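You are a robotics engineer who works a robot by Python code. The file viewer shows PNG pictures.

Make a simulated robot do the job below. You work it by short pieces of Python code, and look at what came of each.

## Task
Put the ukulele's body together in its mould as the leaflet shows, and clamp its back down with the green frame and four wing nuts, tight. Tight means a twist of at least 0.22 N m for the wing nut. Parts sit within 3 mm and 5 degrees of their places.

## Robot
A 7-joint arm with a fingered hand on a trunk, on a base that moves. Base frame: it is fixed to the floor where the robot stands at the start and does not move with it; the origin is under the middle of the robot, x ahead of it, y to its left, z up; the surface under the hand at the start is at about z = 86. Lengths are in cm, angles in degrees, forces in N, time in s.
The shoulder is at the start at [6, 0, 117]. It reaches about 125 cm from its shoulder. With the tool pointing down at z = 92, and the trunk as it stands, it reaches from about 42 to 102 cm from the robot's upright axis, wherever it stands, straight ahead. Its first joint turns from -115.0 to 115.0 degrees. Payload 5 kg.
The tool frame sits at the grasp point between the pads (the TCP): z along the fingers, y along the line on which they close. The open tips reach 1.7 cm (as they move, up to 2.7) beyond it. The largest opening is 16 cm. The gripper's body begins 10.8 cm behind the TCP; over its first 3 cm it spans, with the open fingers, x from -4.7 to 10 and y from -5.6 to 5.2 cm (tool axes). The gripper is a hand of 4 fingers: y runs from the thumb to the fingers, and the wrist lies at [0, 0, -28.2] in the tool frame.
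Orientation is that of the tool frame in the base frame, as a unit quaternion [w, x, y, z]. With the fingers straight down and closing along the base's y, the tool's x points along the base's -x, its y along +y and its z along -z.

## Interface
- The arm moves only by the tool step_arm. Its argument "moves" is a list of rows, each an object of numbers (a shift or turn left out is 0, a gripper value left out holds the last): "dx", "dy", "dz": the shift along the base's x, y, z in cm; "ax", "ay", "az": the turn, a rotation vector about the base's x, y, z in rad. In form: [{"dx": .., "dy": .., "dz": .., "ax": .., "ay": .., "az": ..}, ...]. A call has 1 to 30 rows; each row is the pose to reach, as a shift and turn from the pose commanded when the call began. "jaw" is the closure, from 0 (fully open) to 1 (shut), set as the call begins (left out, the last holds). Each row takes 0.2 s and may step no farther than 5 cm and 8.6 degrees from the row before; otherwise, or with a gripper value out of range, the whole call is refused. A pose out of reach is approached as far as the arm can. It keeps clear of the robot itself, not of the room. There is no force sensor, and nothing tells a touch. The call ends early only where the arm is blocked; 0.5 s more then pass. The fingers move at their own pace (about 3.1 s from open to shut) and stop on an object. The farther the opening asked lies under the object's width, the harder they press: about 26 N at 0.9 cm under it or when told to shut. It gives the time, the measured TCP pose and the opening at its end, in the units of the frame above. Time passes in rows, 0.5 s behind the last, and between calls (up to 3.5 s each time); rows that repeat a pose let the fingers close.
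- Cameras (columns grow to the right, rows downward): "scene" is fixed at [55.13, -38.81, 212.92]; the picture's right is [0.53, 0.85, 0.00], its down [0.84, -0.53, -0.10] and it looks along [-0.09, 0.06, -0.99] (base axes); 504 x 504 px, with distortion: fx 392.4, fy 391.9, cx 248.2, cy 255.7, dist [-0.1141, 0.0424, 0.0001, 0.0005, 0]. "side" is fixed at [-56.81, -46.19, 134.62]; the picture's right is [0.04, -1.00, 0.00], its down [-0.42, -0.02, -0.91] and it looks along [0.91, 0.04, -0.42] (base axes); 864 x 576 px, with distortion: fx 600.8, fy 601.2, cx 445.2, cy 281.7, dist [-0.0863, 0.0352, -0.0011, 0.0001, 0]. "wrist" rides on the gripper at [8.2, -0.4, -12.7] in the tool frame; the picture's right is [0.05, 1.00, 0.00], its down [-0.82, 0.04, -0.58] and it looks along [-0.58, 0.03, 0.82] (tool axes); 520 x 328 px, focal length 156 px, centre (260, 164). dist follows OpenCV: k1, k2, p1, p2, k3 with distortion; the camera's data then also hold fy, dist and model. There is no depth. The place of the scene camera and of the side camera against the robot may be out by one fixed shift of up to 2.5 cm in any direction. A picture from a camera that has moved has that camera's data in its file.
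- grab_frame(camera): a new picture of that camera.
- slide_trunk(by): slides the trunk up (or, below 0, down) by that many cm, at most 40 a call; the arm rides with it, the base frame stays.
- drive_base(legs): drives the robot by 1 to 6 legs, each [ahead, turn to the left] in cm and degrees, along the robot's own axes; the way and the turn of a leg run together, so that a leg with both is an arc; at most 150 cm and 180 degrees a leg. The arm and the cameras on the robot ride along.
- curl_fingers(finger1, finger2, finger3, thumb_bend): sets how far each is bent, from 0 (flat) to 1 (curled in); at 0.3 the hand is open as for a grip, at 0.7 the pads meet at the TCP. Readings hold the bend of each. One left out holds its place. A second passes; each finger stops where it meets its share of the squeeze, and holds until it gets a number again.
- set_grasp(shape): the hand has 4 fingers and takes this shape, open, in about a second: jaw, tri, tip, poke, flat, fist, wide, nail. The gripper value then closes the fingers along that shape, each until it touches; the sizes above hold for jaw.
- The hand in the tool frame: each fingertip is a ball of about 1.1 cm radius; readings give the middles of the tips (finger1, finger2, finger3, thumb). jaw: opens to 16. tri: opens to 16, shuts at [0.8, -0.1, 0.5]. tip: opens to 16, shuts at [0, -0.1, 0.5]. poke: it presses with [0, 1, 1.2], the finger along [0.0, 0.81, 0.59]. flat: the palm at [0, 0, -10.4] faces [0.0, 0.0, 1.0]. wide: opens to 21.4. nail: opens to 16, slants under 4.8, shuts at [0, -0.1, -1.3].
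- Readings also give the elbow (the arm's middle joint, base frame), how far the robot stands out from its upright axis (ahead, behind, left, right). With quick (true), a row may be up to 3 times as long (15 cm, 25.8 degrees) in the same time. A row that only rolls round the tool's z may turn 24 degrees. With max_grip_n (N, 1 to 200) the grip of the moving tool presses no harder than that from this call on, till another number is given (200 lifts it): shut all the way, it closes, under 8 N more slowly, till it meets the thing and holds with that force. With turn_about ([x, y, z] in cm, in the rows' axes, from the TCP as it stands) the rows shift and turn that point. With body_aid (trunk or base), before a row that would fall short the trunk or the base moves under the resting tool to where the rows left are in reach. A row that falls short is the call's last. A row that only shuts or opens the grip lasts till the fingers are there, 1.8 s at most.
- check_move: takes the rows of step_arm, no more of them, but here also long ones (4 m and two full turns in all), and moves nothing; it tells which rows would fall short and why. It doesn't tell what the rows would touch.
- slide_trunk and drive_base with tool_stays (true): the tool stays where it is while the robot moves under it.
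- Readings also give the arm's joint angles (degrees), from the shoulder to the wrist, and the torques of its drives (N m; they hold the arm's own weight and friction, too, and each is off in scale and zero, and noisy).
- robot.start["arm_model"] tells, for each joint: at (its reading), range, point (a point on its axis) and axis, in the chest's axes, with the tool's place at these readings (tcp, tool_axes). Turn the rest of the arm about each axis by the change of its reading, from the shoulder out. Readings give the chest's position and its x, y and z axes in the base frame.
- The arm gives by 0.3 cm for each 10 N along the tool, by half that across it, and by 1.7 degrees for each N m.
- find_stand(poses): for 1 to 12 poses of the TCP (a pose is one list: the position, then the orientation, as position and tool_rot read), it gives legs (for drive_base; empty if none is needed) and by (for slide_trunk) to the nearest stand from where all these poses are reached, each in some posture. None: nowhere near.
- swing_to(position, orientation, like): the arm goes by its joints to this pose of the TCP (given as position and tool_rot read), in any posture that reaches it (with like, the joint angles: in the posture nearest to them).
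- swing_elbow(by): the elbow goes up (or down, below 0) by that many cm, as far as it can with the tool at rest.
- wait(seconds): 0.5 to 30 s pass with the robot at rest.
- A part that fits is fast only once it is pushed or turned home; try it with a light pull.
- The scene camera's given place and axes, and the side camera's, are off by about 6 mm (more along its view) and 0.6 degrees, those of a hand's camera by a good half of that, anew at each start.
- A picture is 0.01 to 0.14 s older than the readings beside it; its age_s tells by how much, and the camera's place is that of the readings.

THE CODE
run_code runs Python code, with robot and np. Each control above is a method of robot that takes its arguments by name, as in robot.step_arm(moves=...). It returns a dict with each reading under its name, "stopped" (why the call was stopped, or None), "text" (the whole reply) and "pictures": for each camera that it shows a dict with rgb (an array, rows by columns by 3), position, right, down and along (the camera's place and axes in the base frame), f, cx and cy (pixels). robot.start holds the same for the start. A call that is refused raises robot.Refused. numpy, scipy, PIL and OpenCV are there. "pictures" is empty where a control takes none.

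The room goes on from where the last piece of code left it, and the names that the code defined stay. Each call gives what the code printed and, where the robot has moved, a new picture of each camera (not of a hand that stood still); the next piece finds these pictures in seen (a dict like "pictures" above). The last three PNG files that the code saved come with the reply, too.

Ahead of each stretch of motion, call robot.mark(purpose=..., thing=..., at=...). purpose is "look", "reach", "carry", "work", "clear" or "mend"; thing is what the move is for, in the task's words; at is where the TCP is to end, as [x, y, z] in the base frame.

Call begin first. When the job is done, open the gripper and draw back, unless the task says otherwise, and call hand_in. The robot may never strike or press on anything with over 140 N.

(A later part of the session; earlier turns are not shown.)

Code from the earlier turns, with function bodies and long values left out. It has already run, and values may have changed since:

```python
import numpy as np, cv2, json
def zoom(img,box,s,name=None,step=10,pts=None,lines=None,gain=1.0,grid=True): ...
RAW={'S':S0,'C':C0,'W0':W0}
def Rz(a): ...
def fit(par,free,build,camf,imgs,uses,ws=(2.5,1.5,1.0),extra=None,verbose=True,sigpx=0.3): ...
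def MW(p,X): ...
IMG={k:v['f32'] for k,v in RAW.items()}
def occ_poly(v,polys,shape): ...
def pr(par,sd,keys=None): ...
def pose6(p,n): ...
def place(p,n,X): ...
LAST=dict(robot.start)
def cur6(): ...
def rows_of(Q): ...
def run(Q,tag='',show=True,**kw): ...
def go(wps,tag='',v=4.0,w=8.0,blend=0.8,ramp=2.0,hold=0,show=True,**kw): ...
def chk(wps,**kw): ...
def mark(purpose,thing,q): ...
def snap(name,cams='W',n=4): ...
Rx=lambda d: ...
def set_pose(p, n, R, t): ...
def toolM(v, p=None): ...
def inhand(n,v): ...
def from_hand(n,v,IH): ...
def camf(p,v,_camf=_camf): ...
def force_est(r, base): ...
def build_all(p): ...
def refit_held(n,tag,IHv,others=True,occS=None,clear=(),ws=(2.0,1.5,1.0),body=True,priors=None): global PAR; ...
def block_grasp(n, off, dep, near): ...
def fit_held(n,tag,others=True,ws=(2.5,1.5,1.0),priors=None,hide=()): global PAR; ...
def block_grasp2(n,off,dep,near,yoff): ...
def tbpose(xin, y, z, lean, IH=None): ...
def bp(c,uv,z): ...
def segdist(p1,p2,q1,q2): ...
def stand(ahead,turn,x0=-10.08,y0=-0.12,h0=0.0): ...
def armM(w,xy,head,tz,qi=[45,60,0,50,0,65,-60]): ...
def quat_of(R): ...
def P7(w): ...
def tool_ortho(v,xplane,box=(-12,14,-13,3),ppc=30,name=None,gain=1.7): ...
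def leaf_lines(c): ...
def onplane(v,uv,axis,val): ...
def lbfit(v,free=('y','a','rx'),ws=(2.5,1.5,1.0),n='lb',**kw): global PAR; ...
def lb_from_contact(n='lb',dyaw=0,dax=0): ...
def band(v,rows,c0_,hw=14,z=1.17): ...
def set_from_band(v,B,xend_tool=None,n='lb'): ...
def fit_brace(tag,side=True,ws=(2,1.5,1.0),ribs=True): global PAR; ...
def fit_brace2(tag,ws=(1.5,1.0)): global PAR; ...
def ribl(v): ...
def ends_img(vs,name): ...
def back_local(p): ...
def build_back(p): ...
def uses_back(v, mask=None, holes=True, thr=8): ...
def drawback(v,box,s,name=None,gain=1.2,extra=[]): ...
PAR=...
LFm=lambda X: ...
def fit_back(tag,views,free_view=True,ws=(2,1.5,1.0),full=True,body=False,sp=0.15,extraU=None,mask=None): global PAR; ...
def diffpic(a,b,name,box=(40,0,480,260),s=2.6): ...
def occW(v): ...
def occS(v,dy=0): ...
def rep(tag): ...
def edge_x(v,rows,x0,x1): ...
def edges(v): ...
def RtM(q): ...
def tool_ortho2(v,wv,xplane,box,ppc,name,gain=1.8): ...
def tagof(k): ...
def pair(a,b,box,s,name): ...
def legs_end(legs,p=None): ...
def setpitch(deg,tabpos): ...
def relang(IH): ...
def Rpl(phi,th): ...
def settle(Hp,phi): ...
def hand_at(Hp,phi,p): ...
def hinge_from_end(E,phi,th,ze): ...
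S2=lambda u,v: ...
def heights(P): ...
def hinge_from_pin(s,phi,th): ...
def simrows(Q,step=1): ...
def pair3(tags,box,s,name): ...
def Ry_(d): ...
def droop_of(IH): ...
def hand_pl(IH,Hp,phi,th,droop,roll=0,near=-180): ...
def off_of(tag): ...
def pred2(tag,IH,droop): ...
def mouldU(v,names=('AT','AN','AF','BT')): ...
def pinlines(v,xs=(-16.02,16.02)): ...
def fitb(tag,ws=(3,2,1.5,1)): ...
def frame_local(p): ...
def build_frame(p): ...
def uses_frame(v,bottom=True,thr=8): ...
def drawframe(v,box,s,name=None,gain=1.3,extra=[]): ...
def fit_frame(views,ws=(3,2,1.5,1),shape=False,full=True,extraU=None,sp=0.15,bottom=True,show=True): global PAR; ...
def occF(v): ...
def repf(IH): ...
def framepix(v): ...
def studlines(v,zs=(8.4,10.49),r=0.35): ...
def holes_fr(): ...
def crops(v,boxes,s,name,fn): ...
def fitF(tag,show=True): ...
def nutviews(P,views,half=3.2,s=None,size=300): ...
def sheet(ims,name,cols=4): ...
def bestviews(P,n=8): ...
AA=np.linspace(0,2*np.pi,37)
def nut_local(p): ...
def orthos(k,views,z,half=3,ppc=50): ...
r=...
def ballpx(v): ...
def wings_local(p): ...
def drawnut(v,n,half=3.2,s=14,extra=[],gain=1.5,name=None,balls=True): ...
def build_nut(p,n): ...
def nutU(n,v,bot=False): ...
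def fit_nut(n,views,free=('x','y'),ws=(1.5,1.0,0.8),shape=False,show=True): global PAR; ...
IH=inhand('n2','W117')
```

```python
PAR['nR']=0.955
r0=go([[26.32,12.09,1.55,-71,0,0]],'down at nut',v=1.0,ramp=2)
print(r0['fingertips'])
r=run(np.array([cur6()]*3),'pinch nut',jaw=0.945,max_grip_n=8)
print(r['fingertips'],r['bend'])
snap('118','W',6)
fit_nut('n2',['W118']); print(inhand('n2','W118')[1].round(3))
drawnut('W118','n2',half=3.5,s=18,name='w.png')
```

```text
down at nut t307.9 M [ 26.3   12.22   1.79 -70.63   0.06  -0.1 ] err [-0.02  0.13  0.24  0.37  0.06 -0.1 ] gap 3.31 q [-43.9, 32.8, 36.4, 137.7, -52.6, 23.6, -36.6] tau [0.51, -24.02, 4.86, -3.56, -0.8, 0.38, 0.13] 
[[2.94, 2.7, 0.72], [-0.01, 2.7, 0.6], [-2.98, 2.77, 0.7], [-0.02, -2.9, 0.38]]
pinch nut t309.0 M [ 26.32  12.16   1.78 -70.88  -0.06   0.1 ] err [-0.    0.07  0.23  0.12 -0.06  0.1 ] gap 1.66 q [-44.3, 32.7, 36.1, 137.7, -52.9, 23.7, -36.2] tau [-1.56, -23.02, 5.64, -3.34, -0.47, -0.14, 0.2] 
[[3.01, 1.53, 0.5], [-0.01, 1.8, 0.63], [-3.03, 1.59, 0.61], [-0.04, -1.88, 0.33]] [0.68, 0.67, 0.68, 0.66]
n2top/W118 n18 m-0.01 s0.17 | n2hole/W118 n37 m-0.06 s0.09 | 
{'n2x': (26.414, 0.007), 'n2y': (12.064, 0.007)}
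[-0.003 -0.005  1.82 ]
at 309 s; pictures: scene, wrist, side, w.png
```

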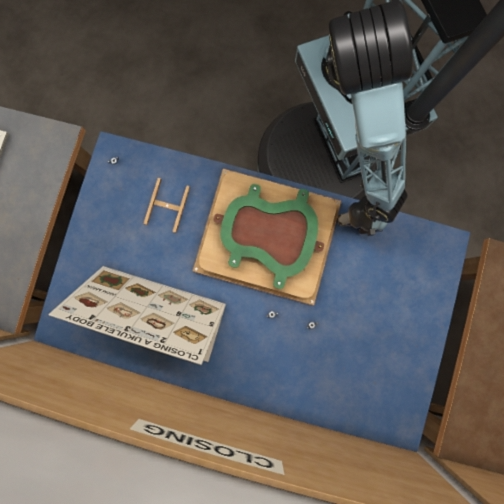

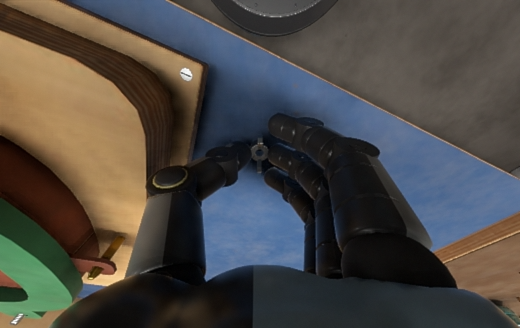

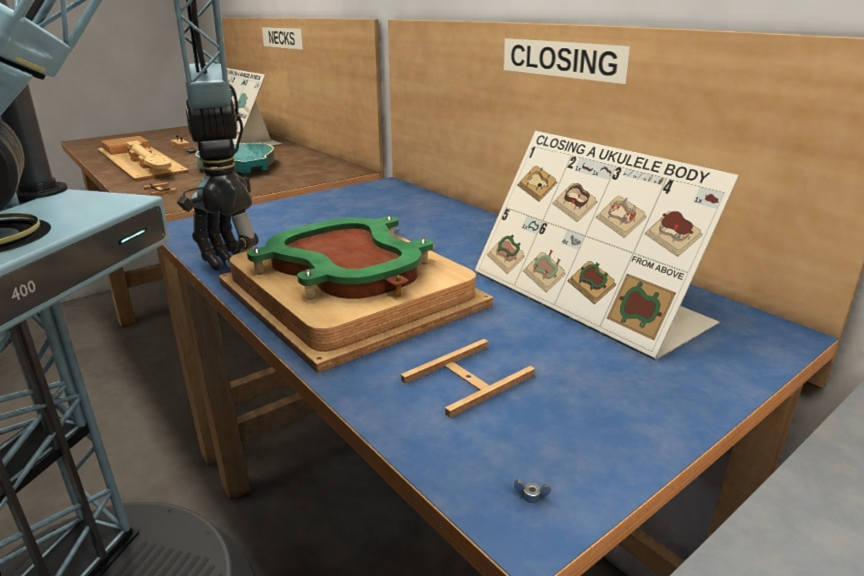

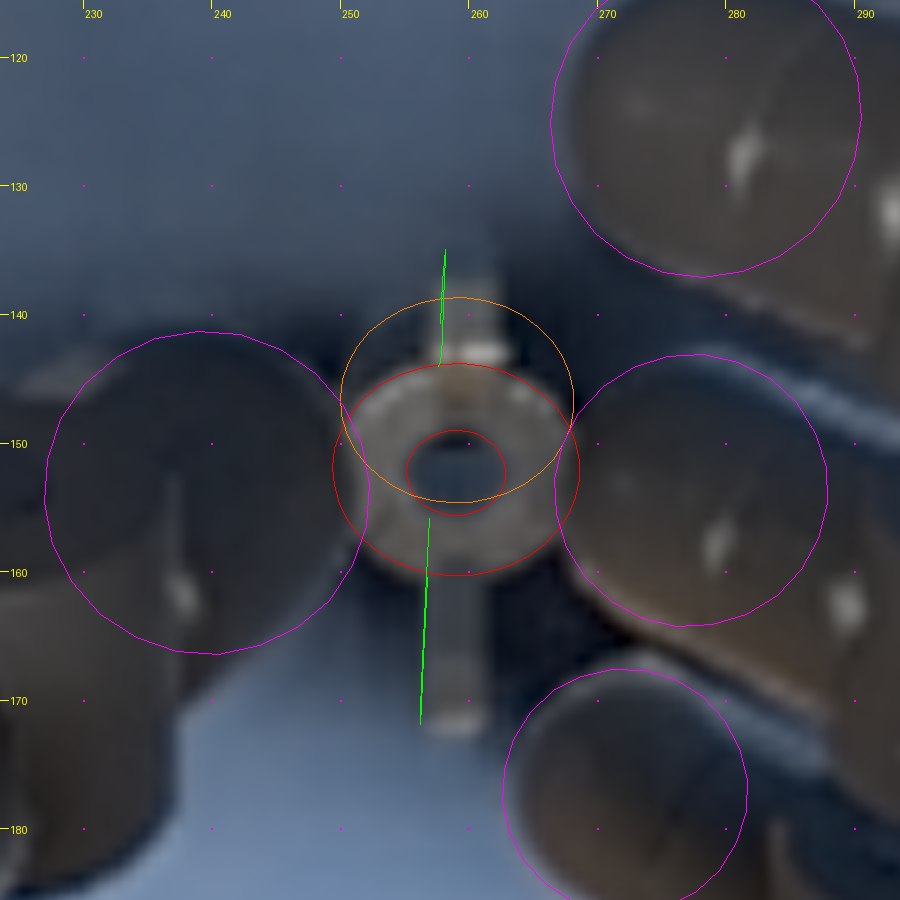

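```python
IHn=inhand('n2','W118')
mark('carry','wing nut',[6.98,13.94,12.1])
Q=np.array([cur6()]*6); Q[:,2]=[1.9,2.5,3.3,4.1,4.9,5.4]
r=run(Q,'lift nut')
print(r['fingertips'],r['bend'])
snap('119','W',6)
from_hand('n2','W119',IHn); fit_nut('n2',['W119']); print(inhand('n2','W119')[1].round(3))
a=zoom(IMG['W118'],(235,125,285,180),12,None,gain=1.6); b=zoom(IMG['W119'],(235,125,285,180),12,None,gain=1.6); sheet([a,b],'w.png',2)
```

```text
lift nut t310.7 M [ 26.3   12.14   5.5  -70.85   0.13  -0.19] err [-0.02  0.05  0.1   0.15  0.13 -0.19] gap 1.37 q [-38.0, 29.2, 43.3, 137.7, -45.6, 27.7, -42.8] tau [-1.13, -22.2, 6.13, -5.49, -0.63, 0.28, 0.22] 
[[3.01, 1.26, 0.47], [0.02, 1.86, 0.77], [-2.96, 1.37, 0.53], [0.0, -1.86, 0.4]] [0.69, 0.66, 0.69, 0.66]
n2top/W119 n15 m0.18 s0.25 | n2hole/W119 n28 m-0.16 s0.20 | 
{'n2x': (26.479, 0.009), 'n2y': (12.264, 0.009)}
[0.077 0.06  1.82 ]
at 311 s; pictures: scene, wrist, side, w.png
```

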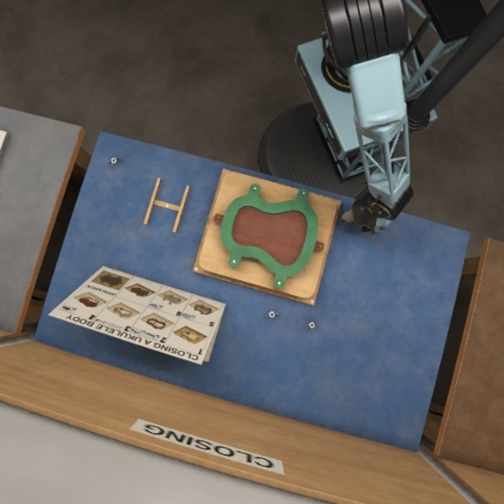

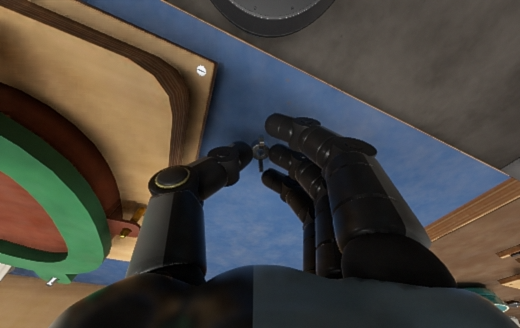

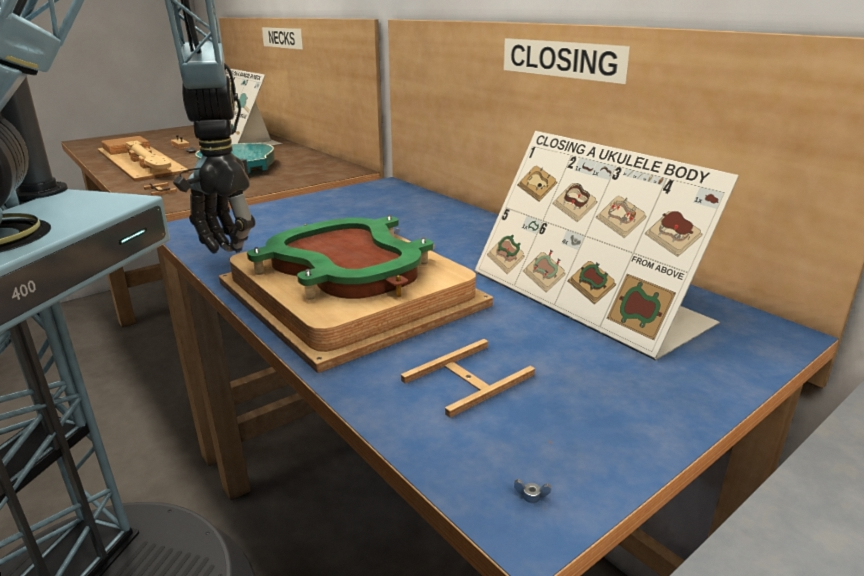

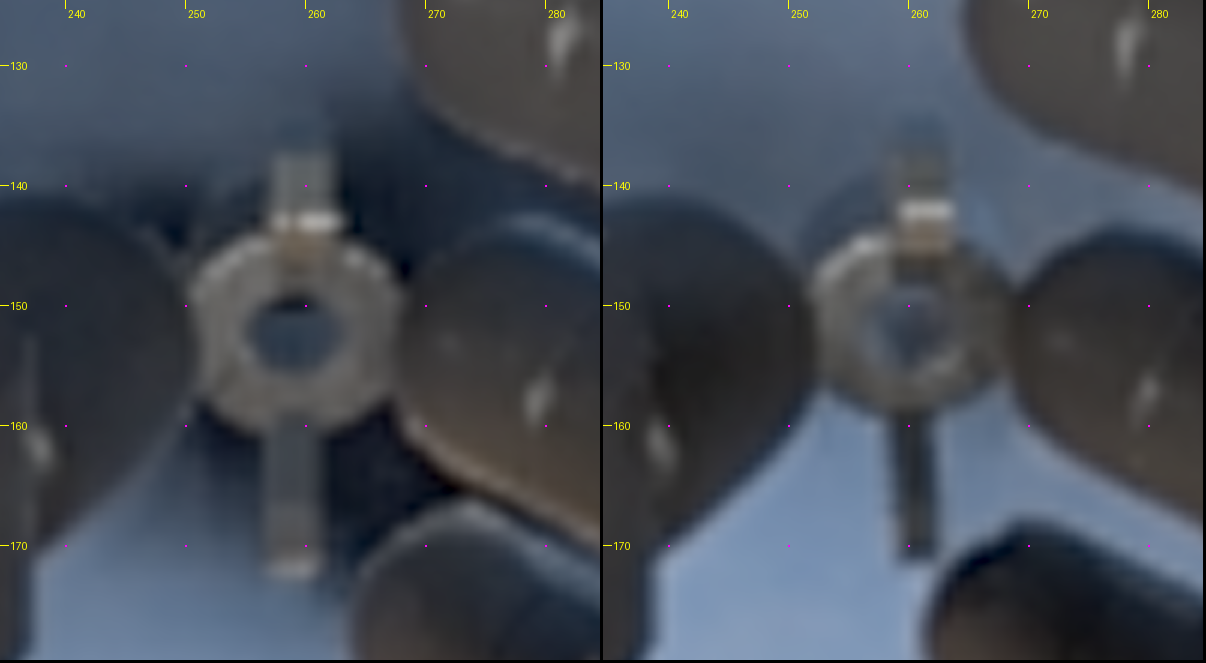

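```python
wp=[[25.8,12.2,11,-55,0,0],[19,12.9,15,-30,0,0],[6.9,13.85,14.7,5,0,0]]
Q=chk(wp,v=2.5,w=7)
r=run(Q,'over NT')
print(r['fingertips'],r['bend'],r["joints allow a turn about the tool's z of"])
snap('120','W',6); snap('120','SC',6)
a=zoom(IMG['W119'],(235,115,285,180),12,None,gain=1.6); b=zoom(IMG['W120'],(235,115,285,180),12,None,gain=1.6,lines=studlines('W120',(9.8,10.49),0.37)); sheet([a,b],'w.png',2)
```

```text
13 rows: every row is in reach
over NT t313.8 M [ 6.95 13.98 14.76  5.12 -0.07  0.14] err [ 0.05  0.13  0.06  0.12 -0.07  0.14] gap 1.22 q [23.0, 33.0, 85.0, 142.1, -48.9, 46.3, -138.9] tau [-0.68, -16.51, 7.97, -7.13, -0.8, 0.39, 0.27] 
[[2.99, 1.4, 0.59], [-0.09, 1.83, 0.68], [-3.0, 1.4, 0.62], [-0.01, -2.0, 0.43]] [0.68, 0.66, 0.68, 0.66] [360.0, -50.0]
at 314 s; pictures: scene, wrist, side, w.png
```

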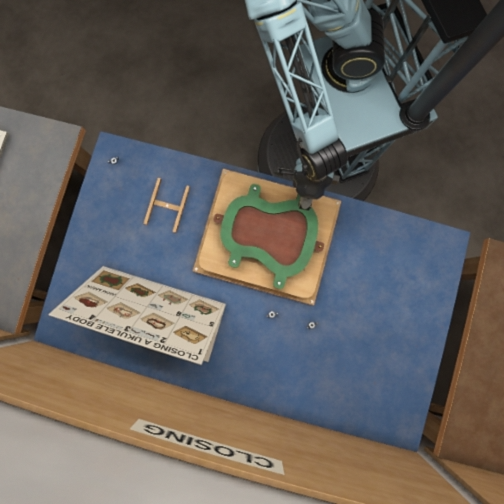

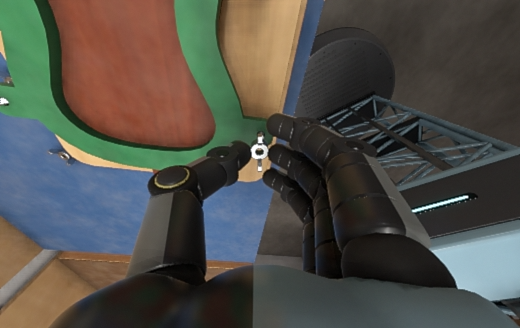

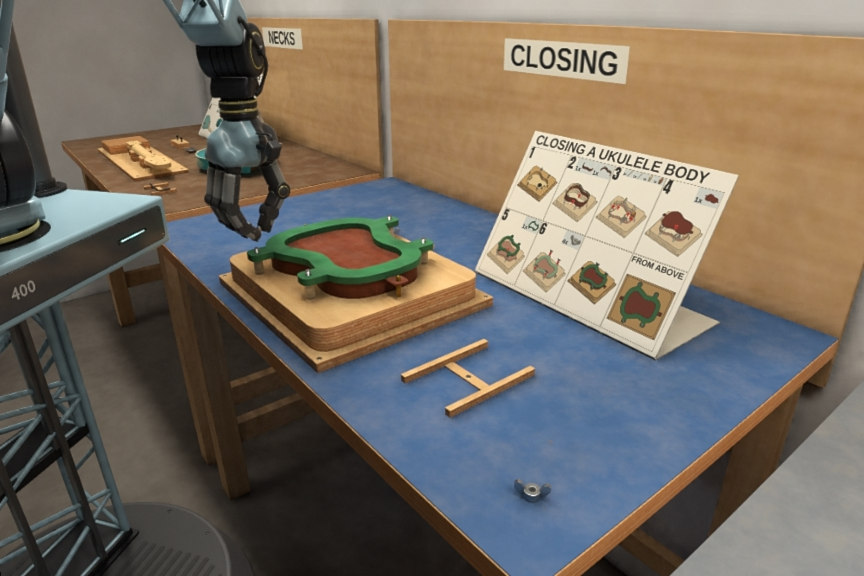

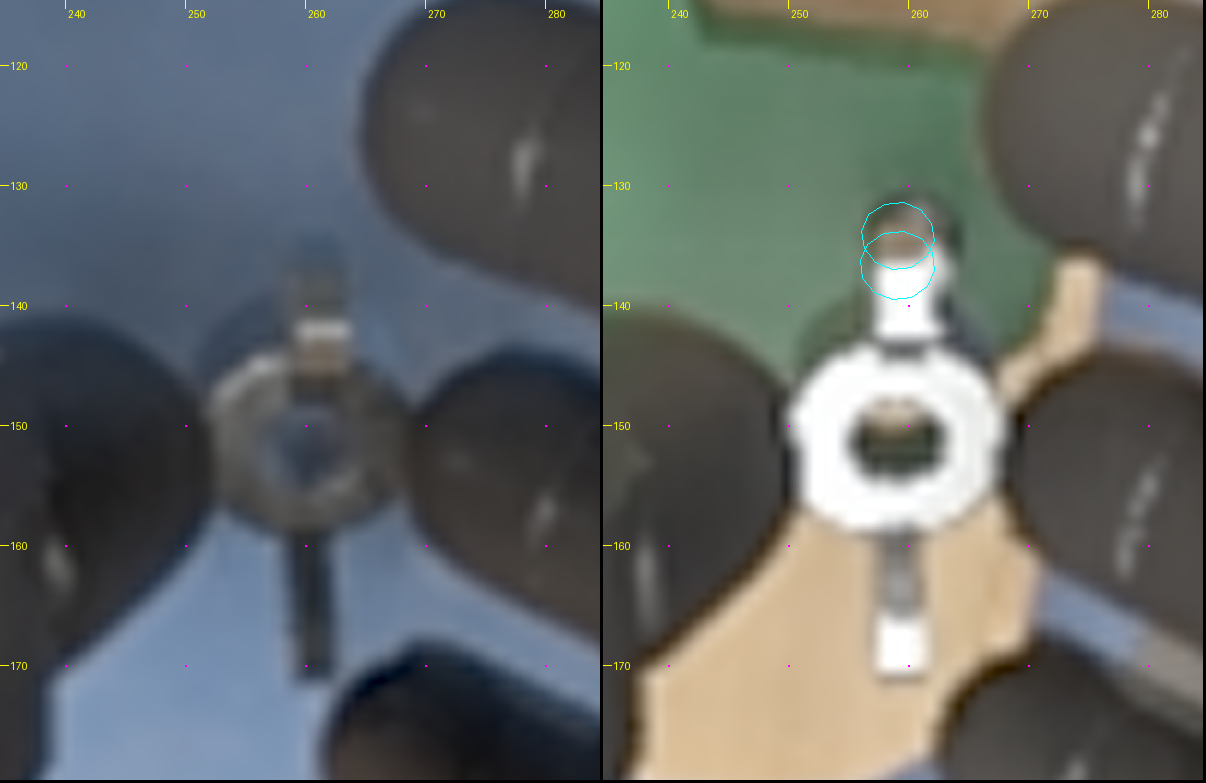

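```python
def occN(v): occ_poly(v,[[(112,328),(125,255),(140,165),(195,155),(205,140),(232,134),(250,136),(252,126),(262,120),(262,106),(290,104),(345,115),(400,142),(425,200),(470,270),(480,328),(300,328),(298,230),(258,185),(248,170),(222,190),(205,205),(212,328)],[(0,328),(0,256),(520,256),(520,328)]],IMG[v].shape)
def fitV(v,sp=0.15,ws=(2.5,1.5,1.0),mould=True):
    occN(v)
    me=fit_frame([v],ws=ws,full=None,sp=sp,extraU=(lambda:mouldU(v)) if mould else None,show=False)
    cv_={**build_frame(PAR),**build_all(PAR)}; c=camf(PAR,v)
    print(' | '.join('%s n%d m%.2f s%.2f'%(cn,len(i),np.median(rr),1.48*np.median(abs(rr-np.median(rr)))) for cn,v_,i,e,n,wt in me for rr in [((c.proj(cv_[cn][i])-e)*n).sum(1)]))
    print('off',off_of(v[1:]).round(2))
print(PAR['frx'],PAR['fry'],PAR['frz'],np.degrees(PAR['fra']),holes_fr().round(2))
fitV('W120')
drawframe('W120',(0,0,320,200),4,extra=studlines('W120',(9.8,10.49),0.37),gain=1.3).save('w.png')
from_hand('n2','W120',IHn); fit_nut('n2',['W120']); print(inhand('n2','W120')[1].round(3),pose6(PAR,'n2')[1].round(2))
zoom(IMG['S120'],(232,212,282,272),16,'s.png',gain=1.6,lines=studlines('S120',(9.8,10.49),0.37)+[(camf(PAR,'S120').proj(place(PAR,'n2',X)),(255,0,0)) for X in nut_local(PAR).values()])
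```

```text
0.010616227512330784 0.004064617029931723 9.796533474640999 0.163243476122946 [[ -7.5   11.39   8.65]
 [ -7.43 -11.43   8.65]
 [  6.95  13.96   8.64]
 [  7.03 -13.91   8.64]]
Fo n38 m-0.03 s0.19 | Fo_b n9 m-0.02 s0.17 | Fi n99 m0.01 s0.15 | Fi_b n68 m-0.05 s0.13 | FlNTb n5 m-0.08 s0.12 | FlNTb_b n5 m-0.05 s0.31 | FhFT n9 m-0.37 s0.32 | FlFTa n7 m-0.03 s0.17 | FlFTb n2 m0.10 s0.21 | FlFTb_b n2 m0.17 s0.14 | AN n8 m-0.13 s0.19 | AF n3 m0.03 s0.07
off [0.08 0.01 0.13 0.14 0.11 0.12]
n2top/W120 n17 m0.31 s0.40 | n2hole/W120 n37 m-0.19 s0.37 | 
{'n2x': (6.869, 0.009), 'n2y': (13.872, 0.009)}
[0.103 0.02  1.82 ] [ 6.87 13.87 13.01]
at 314 s; pictures: w.png, s.png
```

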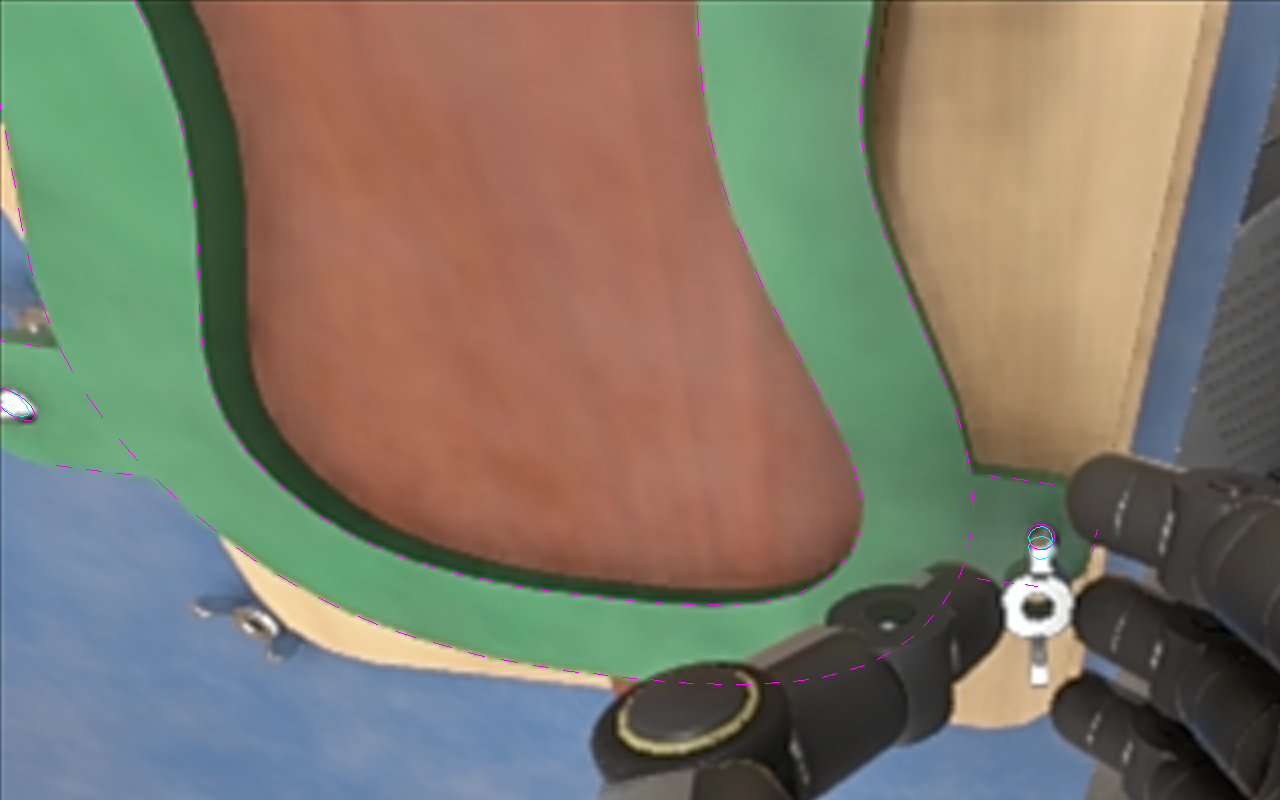

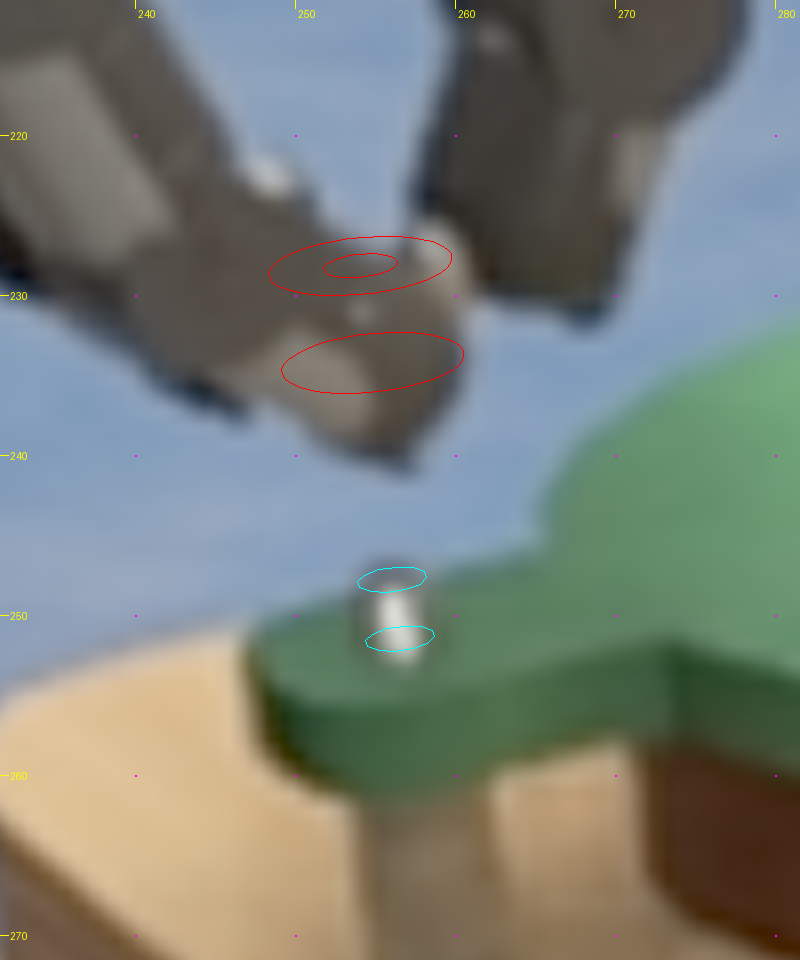

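```python
drawnut('W120','n2',half=2.6,s=18,name='w.png',extra=studlines('W120',(9.8,10.49),0.37),balls=False,gain=1.1)
print(LAST['text'])
```

```text
t: 313.8
position: [38.25, -7.88, 100.82]
tool_rot: [-0.001, -0.396, 0.918, -0.001]
finger_gap: 1.22
shape: wide
bend: [0.68, 0.66, 0.68, 0.66]
fingertips: [[2.99, 1.4, 0.59], [-0.09, 1.83, 0.68], [-3.0, 1.4, 0.62], [-0.01, -2.0, 0.43]]
joint angles: [23.0, 33.0, 85.0, 142.1, -48.9, 46.3, -138.9]
joint torques: [-0.68, -16.51, 7.97, -7.13, -0.8, 0.39, 0.27]
elbow: [3.14, -3.11, 158.66]
joints allow a turn about the tool's z of: [360.0, -50.0]
trunk travel left (down, up): [-52.5, 46.5]
robot x, y, heading: [16.5, 27.56, -101.9]
stands out: [42.1, 31.0, 35.8, 35.0]
chest position: [16.61, 27.85, 117.06]
chest axes: [[-0.2017, -0.9795, 0.0], [0.9795, -0.2017, -0.0001], [0.0001, 0.0, 1.0]]
at 314 s; pictures: w.png
```

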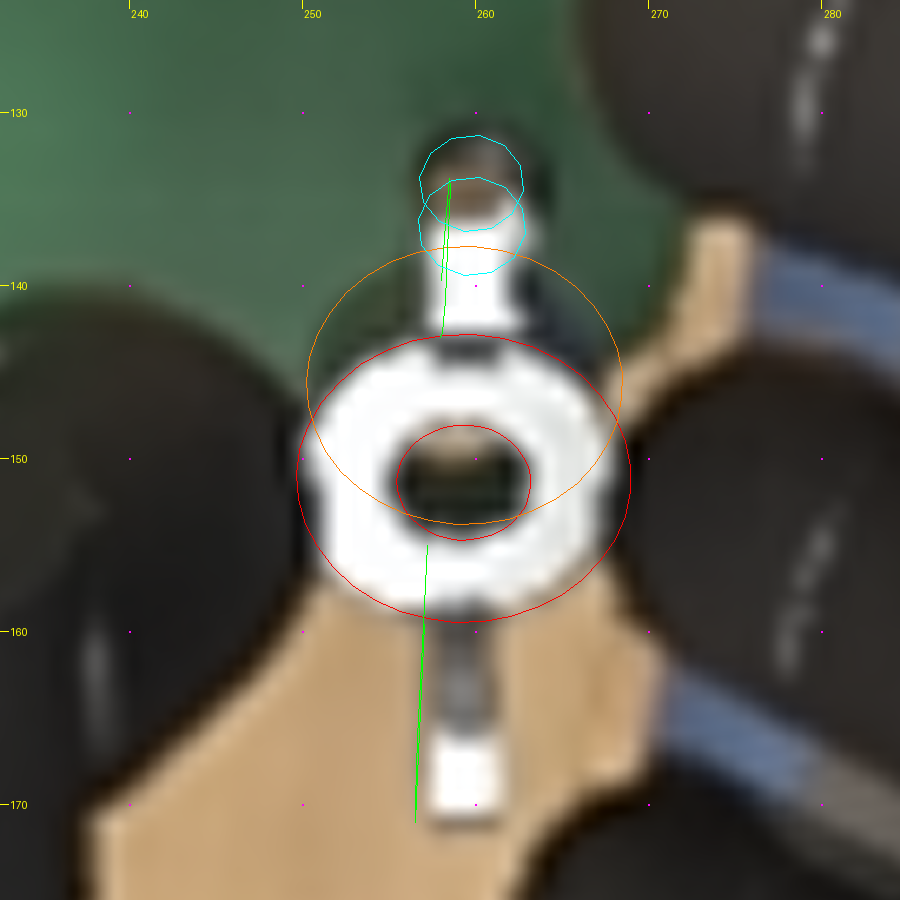

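```python
base=LAST
r=go([[7.0,13.96,13.0,5,0,0],[7.0,13.96,11.95,5,0,0]],'on NT',v=0.6,blend=0.3,ramp=2.5)
print(r['fingertips'],r['bend'],force_est(r,base).round(1))
snap('121','W',6); snap('121','SC',6)
fitV('W121'); from_hand('n2','W121',IHn); fit_nut('n2',['W121']); print(inhand('n2','W121')[1].round(3),pose6(PAR,'n2')[1].round(2))
a=zoom(IMG['W120'],(235,125,285,180),12,None,gain=1.2); b=zoom(IMG['W121'],(235,125,285,180),12,None,gain=1.2,lines=studlines('W121',(9.8,10.49),0.37)); sheet([a,b],'w.png',2)
zoom(IMG['S121'],(232,222,282,272),16,'s.png',gain=1.6,lines=studlines('S121',(9.8,10.49),0.37)+[(camf(PAR,'S121').proj(place(PAR,'n2',X)),(255,0,0)) for X in nut_local(PAR).values()])
```

```text
on NT t315.9 M [ 7.07 14.08 12.25  4.96 -0.07  0.14] err [ 0.07  0.12  0.3  -0.04 -0.07  0.14] gap 1.26 q [18.4, 33.6, 79.2, 143.2, -52.9, 43.3, -135.6] tau [-0.97, -16.89, 6.83, -6.08, -0.53, 0.28, 0.2] 
[[2.98, 1.54, 0.62], [-0.09, 1.83, 0.68], [-3.09, 1.42, 0.63], [-0.01, -2.0, 0.43]] [0.68, 0.66, 0.68, 0.66] [ 0.5 -0.1  4.2]
Fo n45 m-0.02 s0.17 | Fo_b n22 m-0.25 s0.49 | Fi n78 m0.03 s0.13 | Fi_b n68 m-0.03 s0.19 | FlNTb n1 m0.22 s0.00 | FlNTb_b n3 m-0.09 s0.18 | AN n6 m-0.30 s0.09
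off [0.01 0.05 0.31 0.02 0.1  0.23]
n2top/W121 n21 m0.43 s0.22 | n2hole/W121 n37 m-0.18 s0.21 | 
{'n2x': (6.881, 0.009), 'n2y': (13.998, 0.009)}
[ 0.121 -0.008  1.82 ] [ 6.88 14.   10.44]
at 316 s; pictures: scene, wrist, side, w.png, s.png
```

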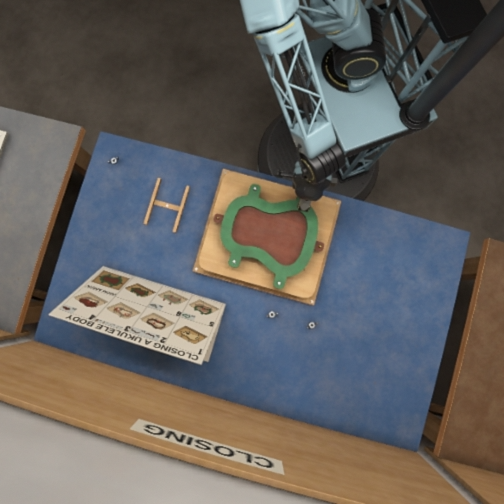

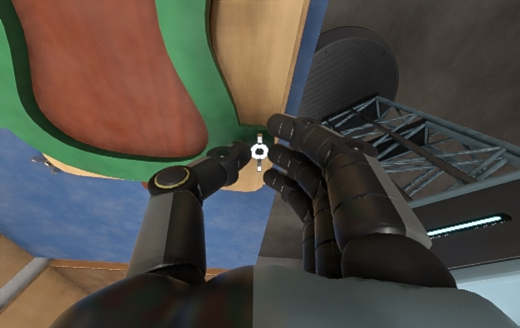

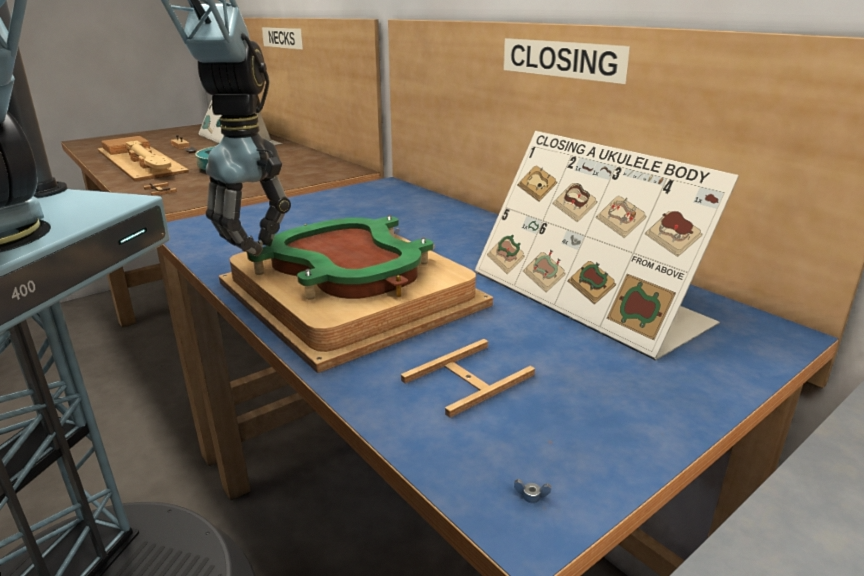

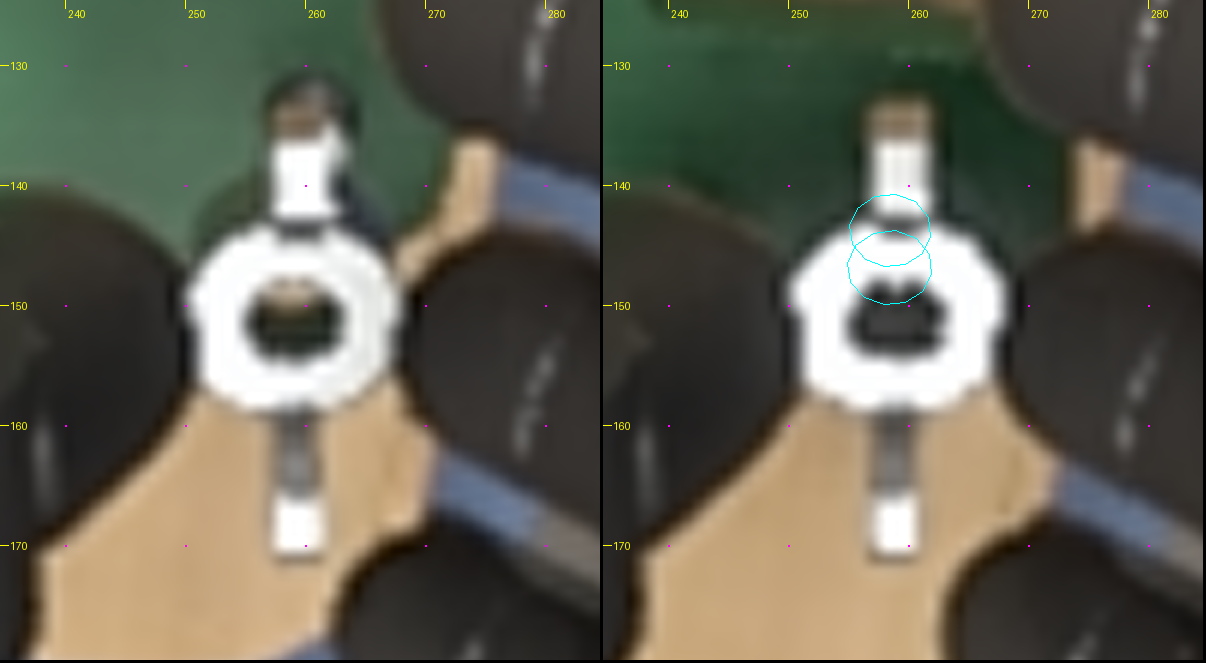

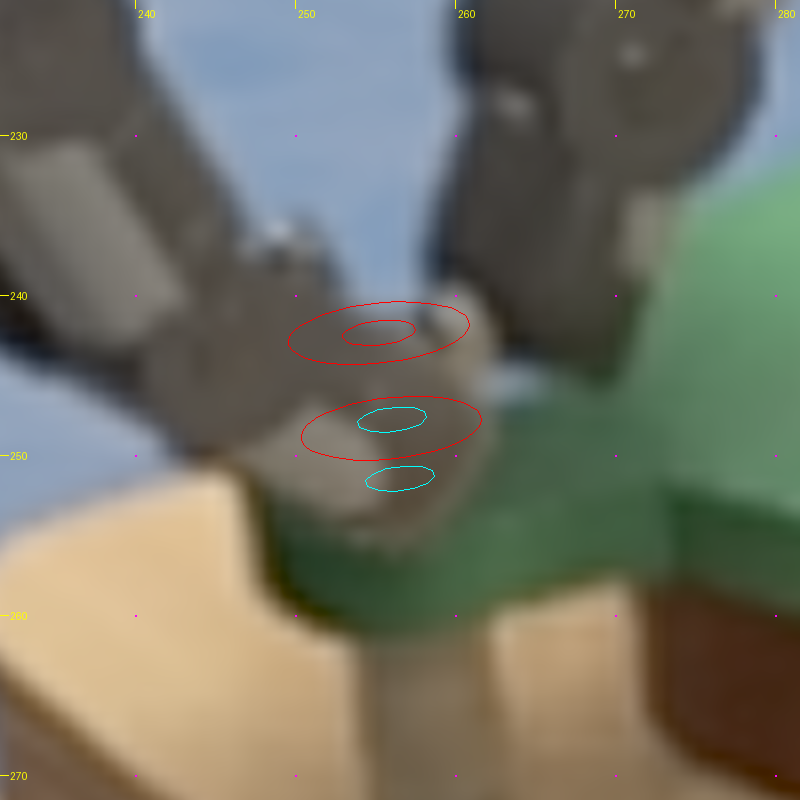

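```python
def prof(total,vmax=22,acc=(0.35,0.7),dec=(0.7,0.35)):
    T=abs(total)
    for n in range(0,40):
        w=np.array(list(acc)+[1.0]*n+list(dec))
        if T/w.sum()<=vmax: break
    return np.sign(total)*np.cumsum(w)/w.sum()*T
def stroke_rows(A,dpsi,z1,e=(0,0),vmax=22,acc=(0.35,0.7),dec=(0.7,0.35),settle=60):
    c=cur6(); s=prof(dpsi,vmax,acc,dec); Q=np.array([c]*len(s)); Q[:,3]+=s; Q[:,2]+=(z1-c[2])*s/dpsi
    f=lambda q:np.array(A)-(RtM(q)@np.array([e[0],e[1],0]))[:2]
    d0=c[:2]-f(c)
    for q,a in zip(Q,s): q[:2]=f(q)+d0*max(0,1-abs(a)/settle)
    return Q
Q=stroke_rows((6.94,13.93),-300,11.82,(0.12,0))
print(Q.round(2)[[0,1,2,3,-2,-1]]); print(robot.check_move(moves=rows_of(Q))['text'])
mark('work','wing nut',Q[-1])
try:
    r=run(Q,'turn1')
except robot.Refused as e_:
    print('refused',e_)
print(LAST['fingertips'],force_est(LAST,base).round(1))
```

```text
[[   7.01   13.94   11.95   -2.45    0.      0.  ]
 [   7.02   13.91   11.94  -17.34    0.      0.  ]
 [   7.02   13.86   11.93  -38.62    0.      0.  ]
 [   7.     13.83   11.92  -59.89    0.      0.  ]
 [   6.98   14.04   11.82 -287.55    0.      0.  ]
 [   6.99   14.04   11.82 -295.      0.      0.  ]]
every row is in reach
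fingertips at the last pose, as now bent (base frame): [[37.6, -11.0, 97.3], [36.4, -8.2, 97.2], [35.9, -5.2, 97.3], [40.1, -7.1, 97.5]]
turn1 t319.6 M [   7.03   14.07   11.82 -294.72    0.11    0.02] err [ 0.03  0.03 -0.    0.28  0.11  0.02] gap 1.25 q [-39.1, 10.5, 10.7, 143.2, -4.2, 26.6, 115.0] tau [-0.83, -17.64, 1.02, -7.0, -0.43, 0.3, 0.15] 
[[2.98, 1.45, 0.61], [0.02, 1.93, 0.68], [-2.97, 1.41, 0.61], [-0.01, -2.0, 0.43]] [-5.5  4.2  0.1]
at 320 s; pictures: scene, wrist, side
```

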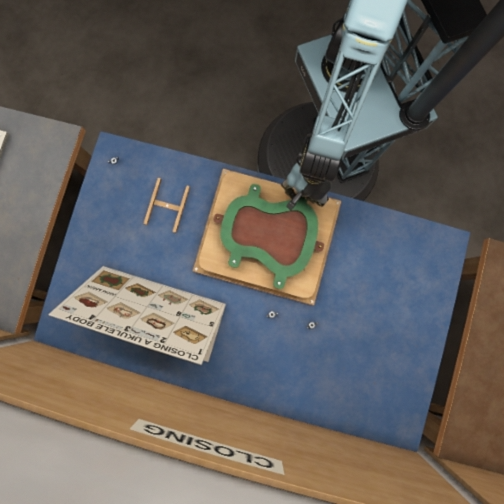

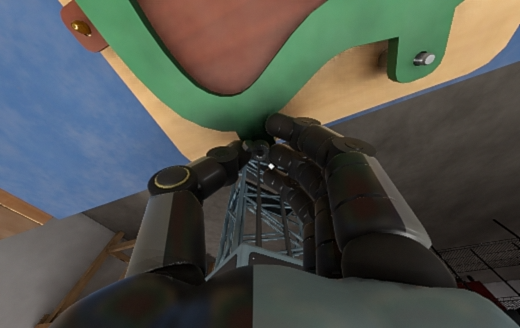

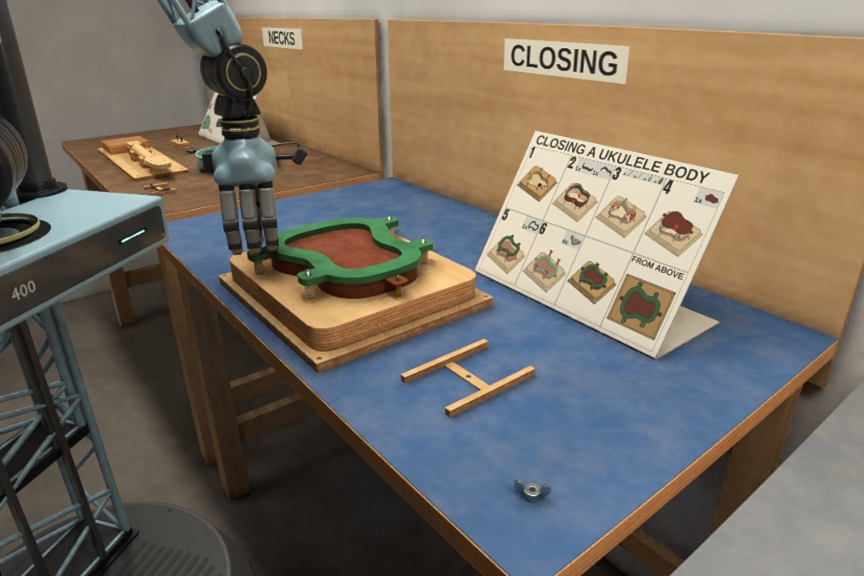

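```python
snap('122','W',8); snap('122','SC',6)
fitV('W122'); from_hand('n2','W122',IHn); 
a=zoom(IMG['W121'],(235,125,285,180),12,None,gain=1.2); b=zoom(IMG['W122'],(235,125,285,180),12,None,gain=2.0,lines=studlines('W122',(9.8,10.49),0.37)); sheet([a,b],'w.png',2)
zoom(IMG['S122'],(232,222,282,272),16,'s.png',gain=1.6,lines=studlines('S122',(9.8,10.49),0.37)+[(camf(PAR,'S122').proj(place(PAR,'n2',X)),(255,0,0)) for X in nut_local(PAR).values()])
print(pose6(PAR,'n2')[1].round(2)); print(LAST["joints allow a turn about the tool's z of"])
```

```text
Fo n53 m-0.02 s0.21 | Fi n24 m0.10 s0.17 | Fi_b n24 m-0.09 s0.19 | FhNN n16 m-0.02 s0.34 | FlNNa n7 m0.14 s0.14 | FlNNa_b n7 m-0.15 s0.34 | FlNNb n7 m-0.09 s0.14 | FeNN n5 m0.07 s0.07 | AT n11 m0.02 s0.11 | AN n10 m0.02 s0.06 | BT n4 m-0.04 s0.14
off [ 0.04 -0.06  0.1   0.29  0.17  0.06]
[ 7.04 13.99 10.1 ]
[60.0, -350.0]
at 320 s; pictures: w.png, s.png
```

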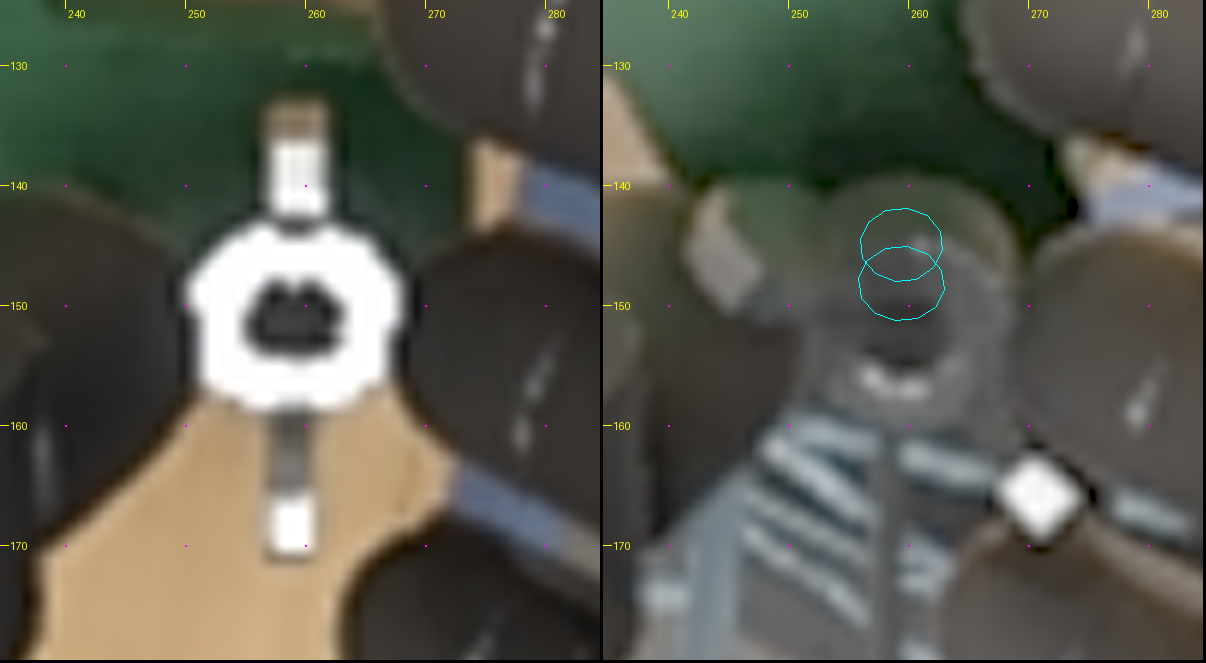

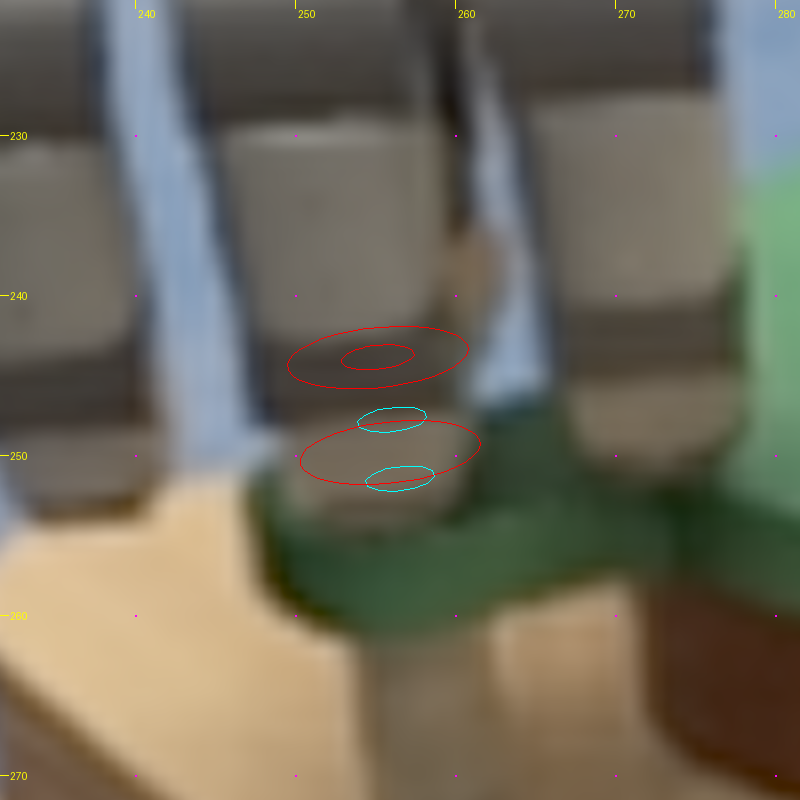

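```python
Q=stroke_rows((6.86,14.0),265,11.72,(0,0),vmax=23,acc=(0.0,0.15,0.45,0.8),settle=120)
r=run(Q,'rewind1',jaw=0.755)
print(r['fingertips'])
snap('123','W',8); snap('123','SC',8)
fitV('W123')
set_pose(PAR,'n2',Rz(np.radians(117)),np.array([6.9,14.0,10.15]))
a=drawnut('W123','n2',half=3.2,s=14,balls=False); b=drawnut('S123','n2',half=3.2,s=14); sheet([a,b],'w.png',2)
```

```text
rewind1 t324.5 M [  6.9   14.03  11.73 -29.73   0.11   0.35] err [0.04 0.03 0.01 0.27 0.11 0.35] gap 5.25 q [13.9, 26.5, 71.6, 143.2, -45.1, 37.0, -109.0] tau [-0.73, -16.73, 5.78, -6.42, -0.53, 0.27, 0.19] 
[[2.96, 3.71, 0.57], [-0.08, 3.61, 0.61], [-2.95, 3.75, 0.64], [0.05, -3.87, 0.37]]
Fo n77 m-0.00 s0.22 | Fo_b n28 m-0.31 s0.17 | Fi n76 m0.08 s0.18 | Fi_b n46 m-0.09 s0.15 | FlNNa n7 m-0.02 s0.11 | FlNNa_b n7 m-0.37 s0.45 | FlFNa_b n3 m-0.40 s0.34 | FlNTb n1 m-0.48 s0.00 | FlNTb_b n4 m-0.19 s0.05 | FhFT n17 m0.02 s0.52 | FlFTa n7 m0.01 s0.03 | FeFT n5 m-0.15 s0.66 | AN n7 m0.05 s0.03 | AF n1 m0.04 s0.00
off [0.08 0.01 0.12 0.36 0.25 0.19]
at 325 s; pictures: scene, wrist, side, w.png
```

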